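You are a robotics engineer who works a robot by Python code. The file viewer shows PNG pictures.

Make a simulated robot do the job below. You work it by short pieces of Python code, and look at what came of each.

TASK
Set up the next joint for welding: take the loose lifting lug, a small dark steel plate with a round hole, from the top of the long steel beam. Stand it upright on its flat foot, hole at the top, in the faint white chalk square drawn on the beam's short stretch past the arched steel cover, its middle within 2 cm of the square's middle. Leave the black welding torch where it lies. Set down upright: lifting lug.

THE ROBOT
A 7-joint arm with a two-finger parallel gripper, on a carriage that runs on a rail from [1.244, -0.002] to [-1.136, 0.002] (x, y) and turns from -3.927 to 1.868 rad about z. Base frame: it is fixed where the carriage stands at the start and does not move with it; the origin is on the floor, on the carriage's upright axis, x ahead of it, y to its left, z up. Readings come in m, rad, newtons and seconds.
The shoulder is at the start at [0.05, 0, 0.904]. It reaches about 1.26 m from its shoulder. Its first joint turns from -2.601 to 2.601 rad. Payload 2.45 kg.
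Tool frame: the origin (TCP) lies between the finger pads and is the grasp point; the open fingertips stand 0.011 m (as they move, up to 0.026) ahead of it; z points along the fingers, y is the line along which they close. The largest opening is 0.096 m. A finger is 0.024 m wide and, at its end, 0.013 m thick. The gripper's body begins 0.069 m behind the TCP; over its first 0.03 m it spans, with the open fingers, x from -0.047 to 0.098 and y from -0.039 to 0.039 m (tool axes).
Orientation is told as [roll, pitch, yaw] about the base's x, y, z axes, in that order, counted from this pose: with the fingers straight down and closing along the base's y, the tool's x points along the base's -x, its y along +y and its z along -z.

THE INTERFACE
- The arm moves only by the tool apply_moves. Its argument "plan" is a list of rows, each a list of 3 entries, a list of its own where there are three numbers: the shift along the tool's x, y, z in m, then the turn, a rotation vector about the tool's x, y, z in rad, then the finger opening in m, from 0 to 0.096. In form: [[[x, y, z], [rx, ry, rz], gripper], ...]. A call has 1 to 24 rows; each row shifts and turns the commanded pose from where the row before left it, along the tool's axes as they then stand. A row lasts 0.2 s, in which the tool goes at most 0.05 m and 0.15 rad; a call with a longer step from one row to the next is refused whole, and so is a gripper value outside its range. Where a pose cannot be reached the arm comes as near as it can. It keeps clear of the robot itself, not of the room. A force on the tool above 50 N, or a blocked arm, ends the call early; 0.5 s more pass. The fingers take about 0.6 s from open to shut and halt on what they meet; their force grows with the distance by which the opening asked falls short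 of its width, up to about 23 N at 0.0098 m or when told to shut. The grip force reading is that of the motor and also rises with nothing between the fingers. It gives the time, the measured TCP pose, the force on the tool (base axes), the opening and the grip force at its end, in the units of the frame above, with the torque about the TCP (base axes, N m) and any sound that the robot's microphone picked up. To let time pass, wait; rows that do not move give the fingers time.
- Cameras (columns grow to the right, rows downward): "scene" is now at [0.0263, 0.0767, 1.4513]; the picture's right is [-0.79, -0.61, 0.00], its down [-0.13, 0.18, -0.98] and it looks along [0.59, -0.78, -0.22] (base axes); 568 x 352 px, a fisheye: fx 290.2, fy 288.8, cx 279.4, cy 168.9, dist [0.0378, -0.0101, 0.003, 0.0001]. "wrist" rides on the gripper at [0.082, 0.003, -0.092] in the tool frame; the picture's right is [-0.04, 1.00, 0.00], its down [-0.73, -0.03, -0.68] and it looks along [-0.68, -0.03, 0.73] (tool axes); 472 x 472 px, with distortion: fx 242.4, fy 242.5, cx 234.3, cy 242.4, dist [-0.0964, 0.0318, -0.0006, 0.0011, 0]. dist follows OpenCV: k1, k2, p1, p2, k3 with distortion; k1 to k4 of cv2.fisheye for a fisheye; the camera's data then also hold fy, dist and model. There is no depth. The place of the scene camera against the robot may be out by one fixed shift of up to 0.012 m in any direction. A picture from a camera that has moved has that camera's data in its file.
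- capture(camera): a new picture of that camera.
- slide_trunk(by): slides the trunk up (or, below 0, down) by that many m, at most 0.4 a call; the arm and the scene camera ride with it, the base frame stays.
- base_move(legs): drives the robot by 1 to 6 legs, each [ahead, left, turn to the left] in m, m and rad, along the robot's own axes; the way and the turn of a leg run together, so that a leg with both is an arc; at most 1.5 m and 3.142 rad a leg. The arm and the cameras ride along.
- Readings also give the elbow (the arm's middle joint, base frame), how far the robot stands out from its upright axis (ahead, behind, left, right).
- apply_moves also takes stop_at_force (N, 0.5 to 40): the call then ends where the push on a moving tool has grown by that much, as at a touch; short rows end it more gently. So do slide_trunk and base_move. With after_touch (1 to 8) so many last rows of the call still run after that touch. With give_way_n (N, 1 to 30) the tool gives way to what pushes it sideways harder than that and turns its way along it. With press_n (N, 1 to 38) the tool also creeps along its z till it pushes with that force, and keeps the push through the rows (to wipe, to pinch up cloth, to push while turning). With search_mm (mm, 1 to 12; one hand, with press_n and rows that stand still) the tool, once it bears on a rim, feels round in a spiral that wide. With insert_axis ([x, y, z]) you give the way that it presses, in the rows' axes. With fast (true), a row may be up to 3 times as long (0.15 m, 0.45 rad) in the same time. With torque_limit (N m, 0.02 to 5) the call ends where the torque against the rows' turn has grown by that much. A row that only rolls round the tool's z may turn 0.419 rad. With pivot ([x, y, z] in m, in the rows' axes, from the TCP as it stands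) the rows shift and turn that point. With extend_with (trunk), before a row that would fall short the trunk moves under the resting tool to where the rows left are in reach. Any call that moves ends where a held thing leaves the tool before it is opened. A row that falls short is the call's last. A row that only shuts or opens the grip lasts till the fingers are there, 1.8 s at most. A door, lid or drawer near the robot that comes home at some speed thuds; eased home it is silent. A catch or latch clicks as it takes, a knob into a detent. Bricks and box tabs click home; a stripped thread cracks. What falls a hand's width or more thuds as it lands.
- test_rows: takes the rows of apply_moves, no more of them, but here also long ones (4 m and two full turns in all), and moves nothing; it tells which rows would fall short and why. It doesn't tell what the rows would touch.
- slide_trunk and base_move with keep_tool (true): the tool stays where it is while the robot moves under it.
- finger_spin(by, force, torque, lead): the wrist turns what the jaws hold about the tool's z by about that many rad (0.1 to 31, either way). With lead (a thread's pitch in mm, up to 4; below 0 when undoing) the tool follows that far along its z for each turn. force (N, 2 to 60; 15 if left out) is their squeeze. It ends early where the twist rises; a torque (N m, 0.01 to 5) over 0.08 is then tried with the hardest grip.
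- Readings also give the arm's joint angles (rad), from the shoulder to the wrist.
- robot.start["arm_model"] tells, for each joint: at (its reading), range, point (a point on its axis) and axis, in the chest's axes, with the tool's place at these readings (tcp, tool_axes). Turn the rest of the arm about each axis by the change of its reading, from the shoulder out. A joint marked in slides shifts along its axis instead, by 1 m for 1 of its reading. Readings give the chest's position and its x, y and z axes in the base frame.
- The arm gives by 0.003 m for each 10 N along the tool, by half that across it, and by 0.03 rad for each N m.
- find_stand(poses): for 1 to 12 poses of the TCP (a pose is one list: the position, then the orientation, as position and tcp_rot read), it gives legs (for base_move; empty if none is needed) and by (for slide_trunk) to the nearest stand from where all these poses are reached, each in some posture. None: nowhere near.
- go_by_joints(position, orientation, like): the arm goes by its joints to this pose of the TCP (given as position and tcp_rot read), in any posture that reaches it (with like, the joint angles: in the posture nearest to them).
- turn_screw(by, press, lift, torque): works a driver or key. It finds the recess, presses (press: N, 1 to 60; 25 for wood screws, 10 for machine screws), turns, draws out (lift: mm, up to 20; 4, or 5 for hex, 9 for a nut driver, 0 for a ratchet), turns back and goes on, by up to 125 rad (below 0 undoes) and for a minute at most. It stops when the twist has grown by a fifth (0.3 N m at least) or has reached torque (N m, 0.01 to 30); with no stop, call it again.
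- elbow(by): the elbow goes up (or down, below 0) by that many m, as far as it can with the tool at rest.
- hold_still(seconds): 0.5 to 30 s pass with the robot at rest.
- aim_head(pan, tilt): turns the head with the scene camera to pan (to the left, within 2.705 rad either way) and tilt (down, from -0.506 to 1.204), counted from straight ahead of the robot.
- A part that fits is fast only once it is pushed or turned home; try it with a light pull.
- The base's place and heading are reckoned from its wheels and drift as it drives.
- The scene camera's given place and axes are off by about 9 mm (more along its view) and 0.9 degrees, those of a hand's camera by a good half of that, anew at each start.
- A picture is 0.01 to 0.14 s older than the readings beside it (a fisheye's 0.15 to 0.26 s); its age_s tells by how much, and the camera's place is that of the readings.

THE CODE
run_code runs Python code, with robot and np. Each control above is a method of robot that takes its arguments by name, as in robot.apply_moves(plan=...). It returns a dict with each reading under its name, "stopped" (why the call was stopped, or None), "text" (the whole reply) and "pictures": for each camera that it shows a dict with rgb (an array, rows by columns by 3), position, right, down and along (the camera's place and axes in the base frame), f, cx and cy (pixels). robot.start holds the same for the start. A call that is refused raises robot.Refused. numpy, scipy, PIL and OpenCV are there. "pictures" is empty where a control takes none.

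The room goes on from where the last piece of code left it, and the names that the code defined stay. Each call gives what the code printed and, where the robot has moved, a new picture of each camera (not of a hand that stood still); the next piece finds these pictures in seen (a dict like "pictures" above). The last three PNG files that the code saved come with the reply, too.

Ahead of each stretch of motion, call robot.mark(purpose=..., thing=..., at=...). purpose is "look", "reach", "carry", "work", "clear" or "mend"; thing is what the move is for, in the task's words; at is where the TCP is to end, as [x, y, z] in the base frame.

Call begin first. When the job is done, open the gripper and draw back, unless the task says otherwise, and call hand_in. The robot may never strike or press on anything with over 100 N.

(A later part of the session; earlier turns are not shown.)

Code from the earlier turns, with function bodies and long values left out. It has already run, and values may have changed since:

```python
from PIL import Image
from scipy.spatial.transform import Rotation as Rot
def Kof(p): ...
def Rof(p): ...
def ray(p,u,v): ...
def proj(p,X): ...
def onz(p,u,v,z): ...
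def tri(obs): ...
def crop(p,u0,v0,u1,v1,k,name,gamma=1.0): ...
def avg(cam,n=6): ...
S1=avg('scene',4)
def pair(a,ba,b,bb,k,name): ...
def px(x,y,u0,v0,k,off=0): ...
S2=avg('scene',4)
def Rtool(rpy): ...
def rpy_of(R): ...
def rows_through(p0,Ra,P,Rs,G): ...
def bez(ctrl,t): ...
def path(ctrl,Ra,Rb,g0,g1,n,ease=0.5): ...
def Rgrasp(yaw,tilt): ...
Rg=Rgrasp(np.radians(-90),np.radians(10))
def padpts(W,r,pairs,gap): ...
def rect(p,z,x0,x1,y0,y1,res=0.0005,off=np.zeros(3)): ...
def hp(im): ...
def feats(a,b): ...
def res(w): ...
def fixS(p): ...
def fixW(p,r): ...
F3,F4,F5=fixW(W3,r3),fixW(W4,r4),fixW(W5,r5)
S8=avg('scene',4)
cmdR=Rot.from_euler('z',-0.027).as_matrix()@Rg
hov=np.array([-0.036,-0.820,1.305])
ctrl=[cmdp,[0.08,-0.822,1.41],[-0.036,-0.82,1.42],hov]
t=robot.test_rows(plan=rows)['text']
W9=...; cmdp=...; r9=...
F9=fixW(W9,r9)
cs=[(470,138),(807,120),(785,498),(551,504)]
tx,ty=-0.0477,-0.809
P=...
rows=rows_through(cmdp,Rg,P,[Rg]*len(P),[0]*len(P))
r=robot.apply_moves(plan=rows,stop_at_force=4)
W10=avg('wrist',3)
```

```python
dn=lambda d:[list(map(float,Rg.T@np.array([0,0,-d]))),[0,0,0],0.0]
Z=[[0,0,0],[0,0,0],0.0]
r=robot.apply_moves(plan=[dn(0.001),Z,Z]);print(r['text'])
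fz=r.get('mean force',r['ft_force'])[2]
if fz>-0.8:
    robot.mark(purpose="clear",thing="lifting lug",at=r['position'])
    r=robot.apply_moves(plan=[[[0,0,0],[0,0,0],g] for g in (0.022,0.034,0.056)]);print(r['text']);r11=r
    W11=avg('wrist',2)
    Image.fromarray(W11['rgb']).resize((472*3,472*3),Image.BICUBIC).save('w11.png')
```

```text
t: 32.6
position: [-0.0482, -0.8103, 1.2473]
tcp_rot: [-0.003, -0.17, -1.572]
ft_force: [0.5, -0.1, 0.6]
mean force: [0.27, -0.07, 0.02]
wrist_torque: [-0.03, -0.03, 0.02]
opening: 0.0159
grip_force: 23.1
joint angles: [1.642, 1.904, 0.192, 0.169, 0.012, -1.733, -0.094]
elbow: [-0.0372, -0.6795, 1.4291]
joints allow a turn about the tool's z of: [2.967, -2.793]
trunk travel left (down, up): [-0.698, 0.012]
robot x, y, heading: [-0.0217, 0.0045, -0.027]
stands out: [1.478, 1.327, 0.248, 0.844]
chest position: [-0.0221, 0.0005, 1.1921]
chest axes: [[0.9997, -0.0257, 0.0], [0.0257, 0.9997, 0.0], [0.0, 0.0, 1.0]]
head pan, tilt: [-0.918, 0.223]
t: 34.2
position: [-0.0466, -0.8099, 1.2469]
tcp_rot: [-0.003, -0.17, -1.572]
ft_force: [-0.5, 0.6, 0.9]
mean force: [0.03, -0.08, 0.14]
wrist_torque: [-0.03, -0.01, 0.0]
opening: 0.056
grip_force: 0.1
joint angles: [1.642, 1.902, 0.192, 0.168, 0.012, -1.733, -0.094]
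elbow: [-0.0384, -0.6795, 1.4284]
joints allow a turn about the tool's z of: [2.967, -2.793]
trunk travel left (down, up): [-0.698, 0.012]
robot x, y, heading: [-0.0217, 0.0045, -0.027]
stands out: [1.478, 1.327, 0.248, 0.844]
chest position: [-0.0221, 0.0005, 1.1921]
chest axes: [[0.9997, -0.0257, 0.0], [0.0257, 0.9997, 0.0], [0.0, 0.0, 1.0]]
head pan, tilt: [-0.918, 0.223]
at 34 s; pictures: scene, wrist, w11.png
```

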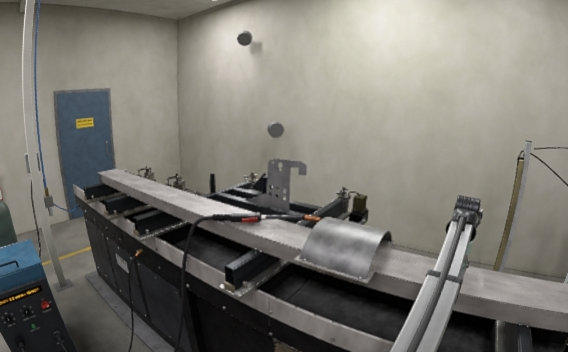

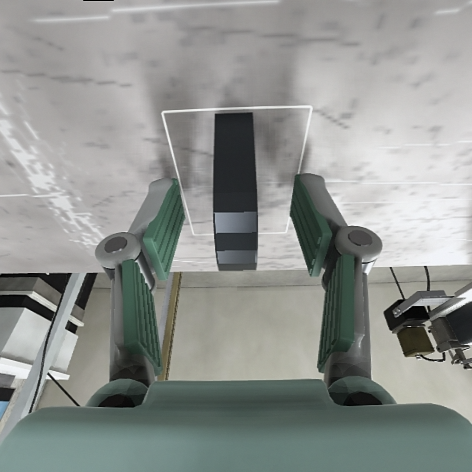

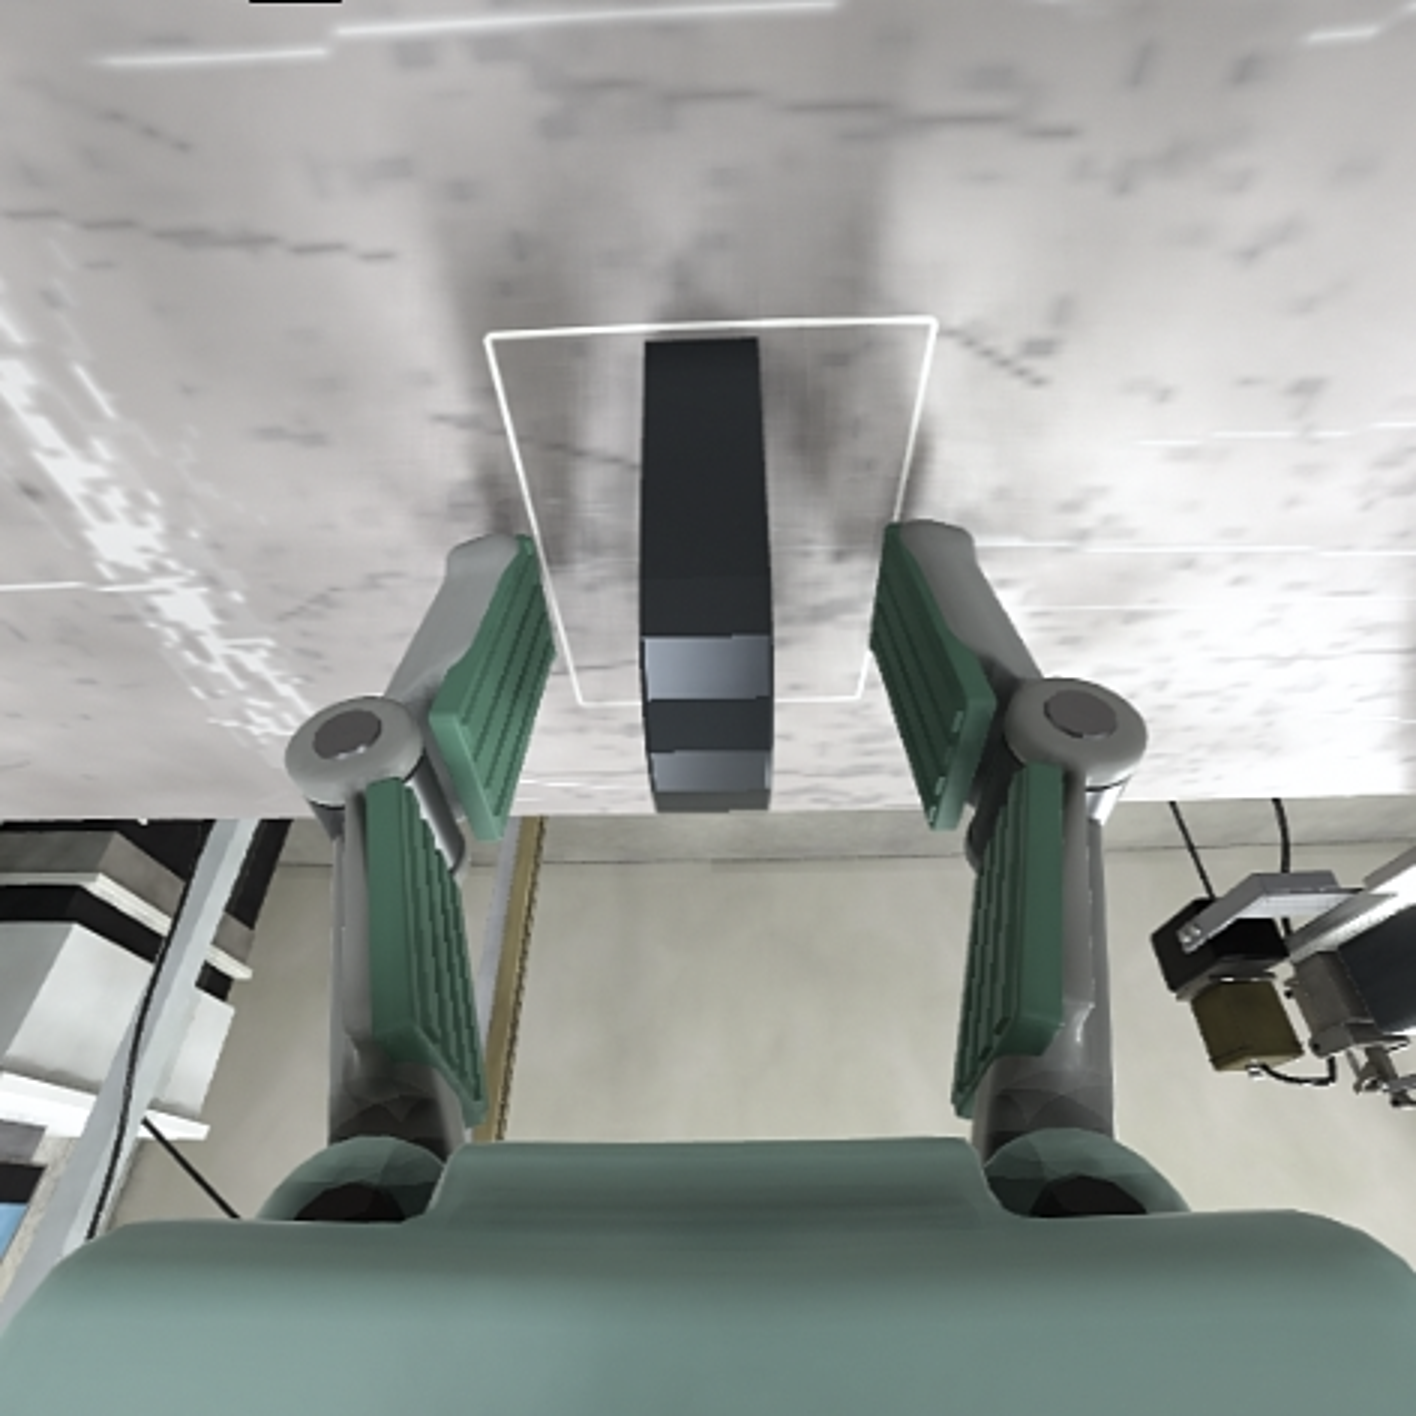

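```python
c0=np.array([-0.0477,-0.8098,1.247]);end=np.array([-0.0477,-0.725,1.385])
rows=path([c0,[-0.0477,-0.80,1.35],end],Rg,Rg,0.056,0.096,7,ease=0.8)
t=robot.test_rows(plan=rows)['text'];print(t)
if 'every row' in t:
    robot.mark(purpose="clear",thing="lifting lug",at=end.tolist())
    r=robot.apply_moves(plan=rows);print(r['text']);r12=r
    W12=avg('wrist',3);S12=avg('scene',3)
    Image.fromarray(W12['rgb']).resize((472*3,472*3),Image.BICUBIC).save('w12.png')
    pair(S1,(190,190,350,250),S12,(180,190,340,250),5,'a.png')
F11=fixW(W11,r11)
C=np.array([onz(F11,*px(*c,0,0,3),1.212) for c in [(489,339),(935,321),(859,698),(582,704)]])
f=np.mean([onz(F11,*px(*c,0,0,3),1.212) for c in [(645,342),(758,338)]],0)
print('square',C.mean(0),'lug middle',f+[0,-0.0385,0])
```

```text
max step 0.035087511186692726 1.1645473209615702e-16
every row is in reach
t: 36.1
position: [-0.0464, -0.7244, 1.3853]
tcp_rot: [-0.005, -0.174, -1.569]
ft_force: [0.1, -0.4, 0.1]
wrist_torque: [0.01, 0.0, 0.0]
opening: 0.0955
grip_force: 0.1
joint angles: [1.653, 2.103, 0.182, 0.159, 0.016, -1.927, -0.103]
elbow: [-0.0373, -0.6006, 1.5466]
joints allow a turn about the tool's z of: [2.967, -2.793]
trunk travel left (down, up): [-0.698, 0.012]
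robot x, y, heading: [-0.0217, 0.0045, -0.027]
stands out: [1.478, 1.327, 0.248, 0.758]
chest position: [-0.0221, 0.0005, 1.1921]
chest axes: [[0.9997, -0.0257, 0.0], [0.0257, 0.9997, 0.0], [0.0, 0.0, 1.0]]
head pan, tilt: [-0.918, 0.223]
square [-0.0482 -0.8155  1.212 ] lug middle [-0.0492 -0.8146  1.212 ]
at 36 s; pictures: scene, wrist, w12.png, a.png
```

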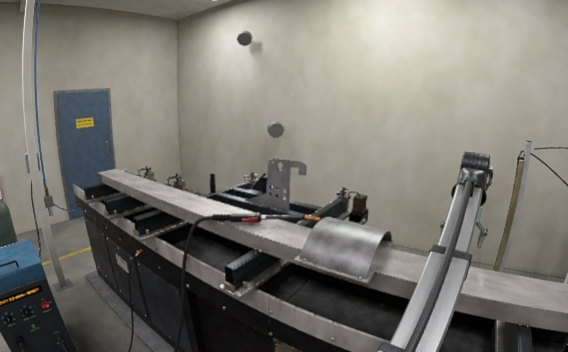

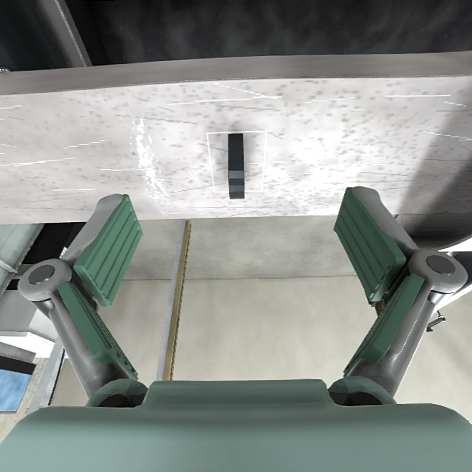

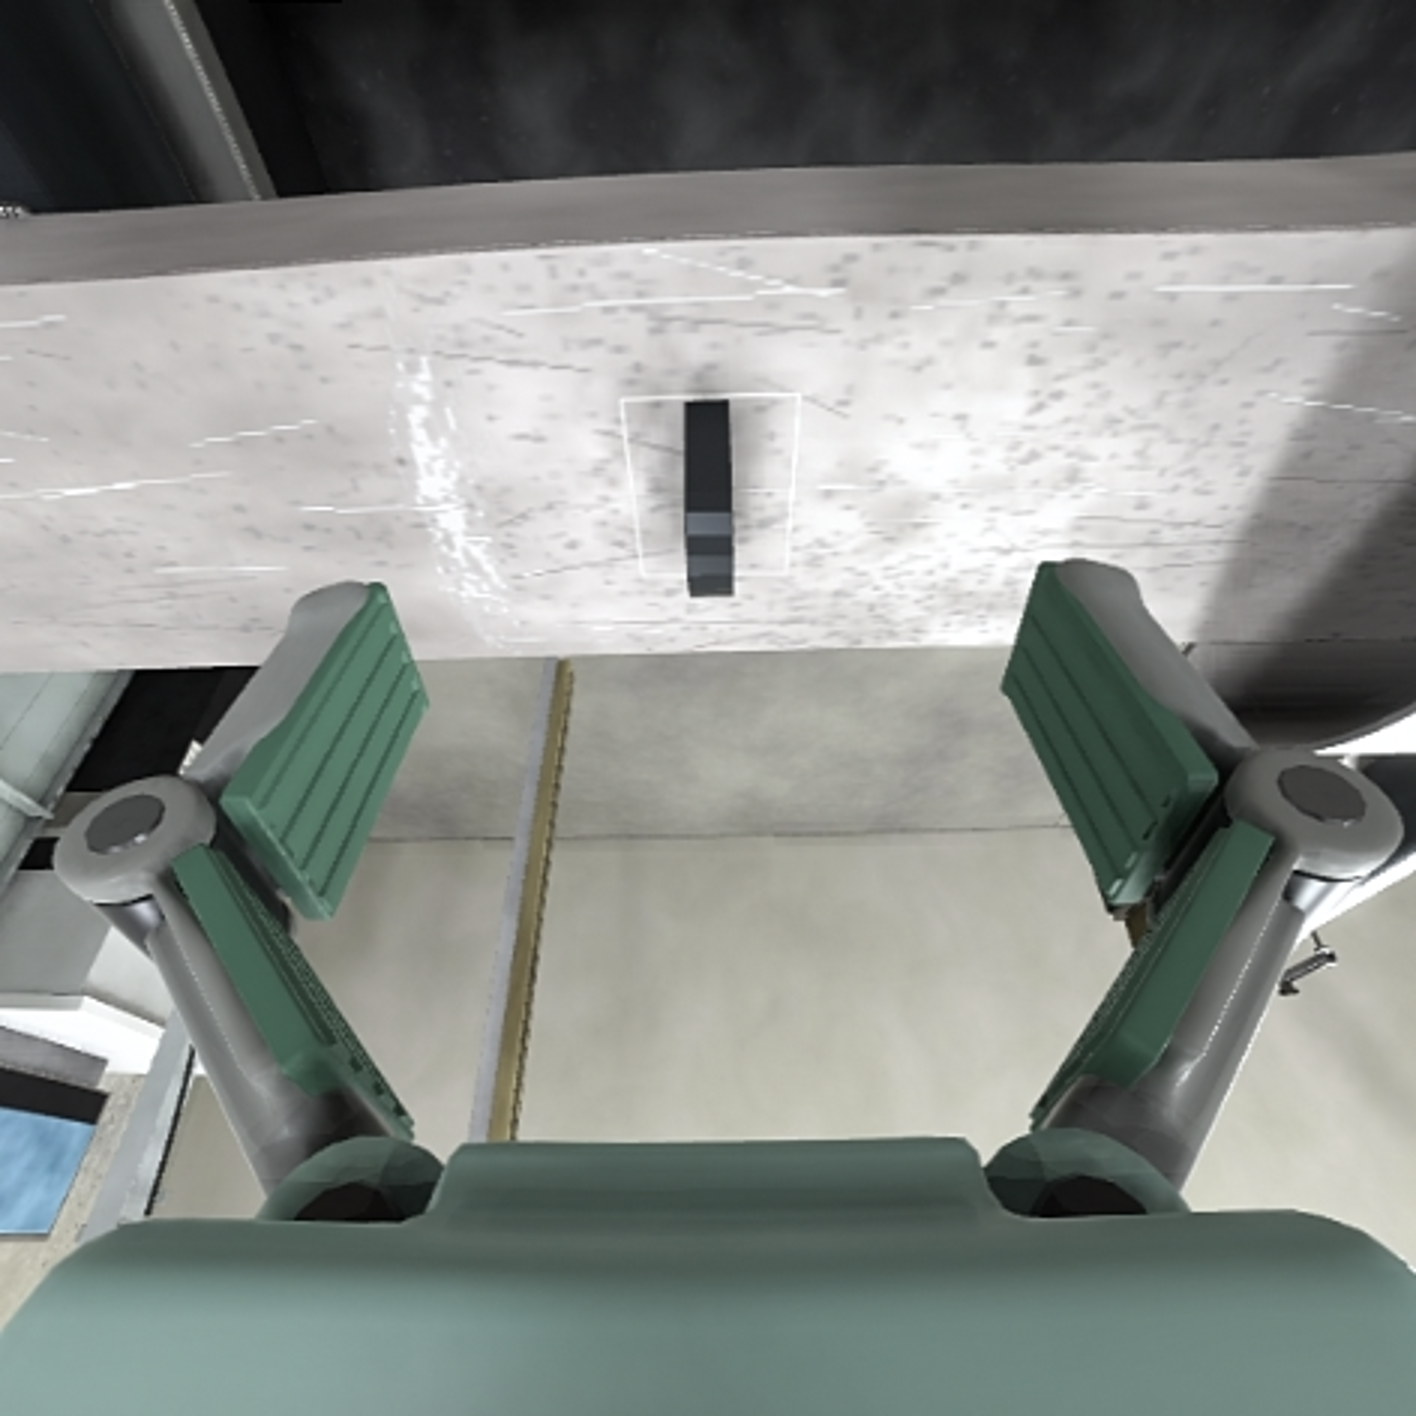

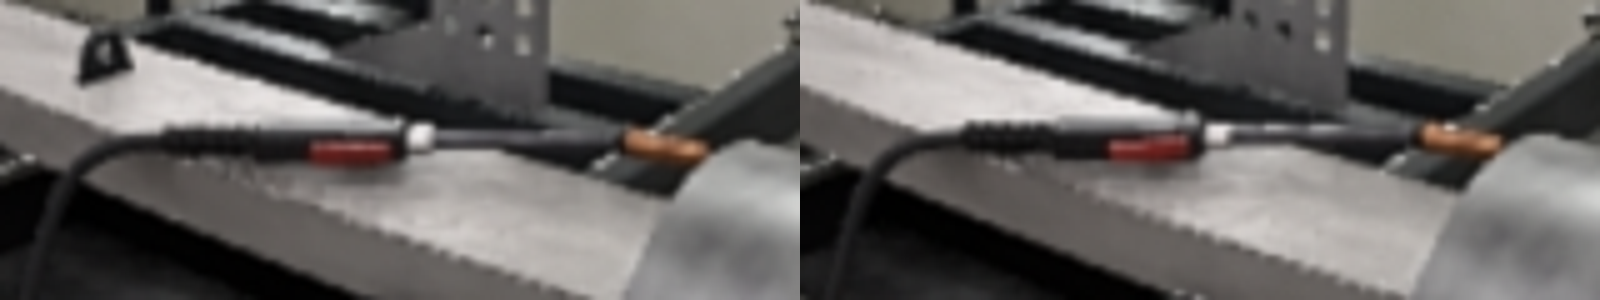

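Request:
hand_in()

```text
Handed in.
```

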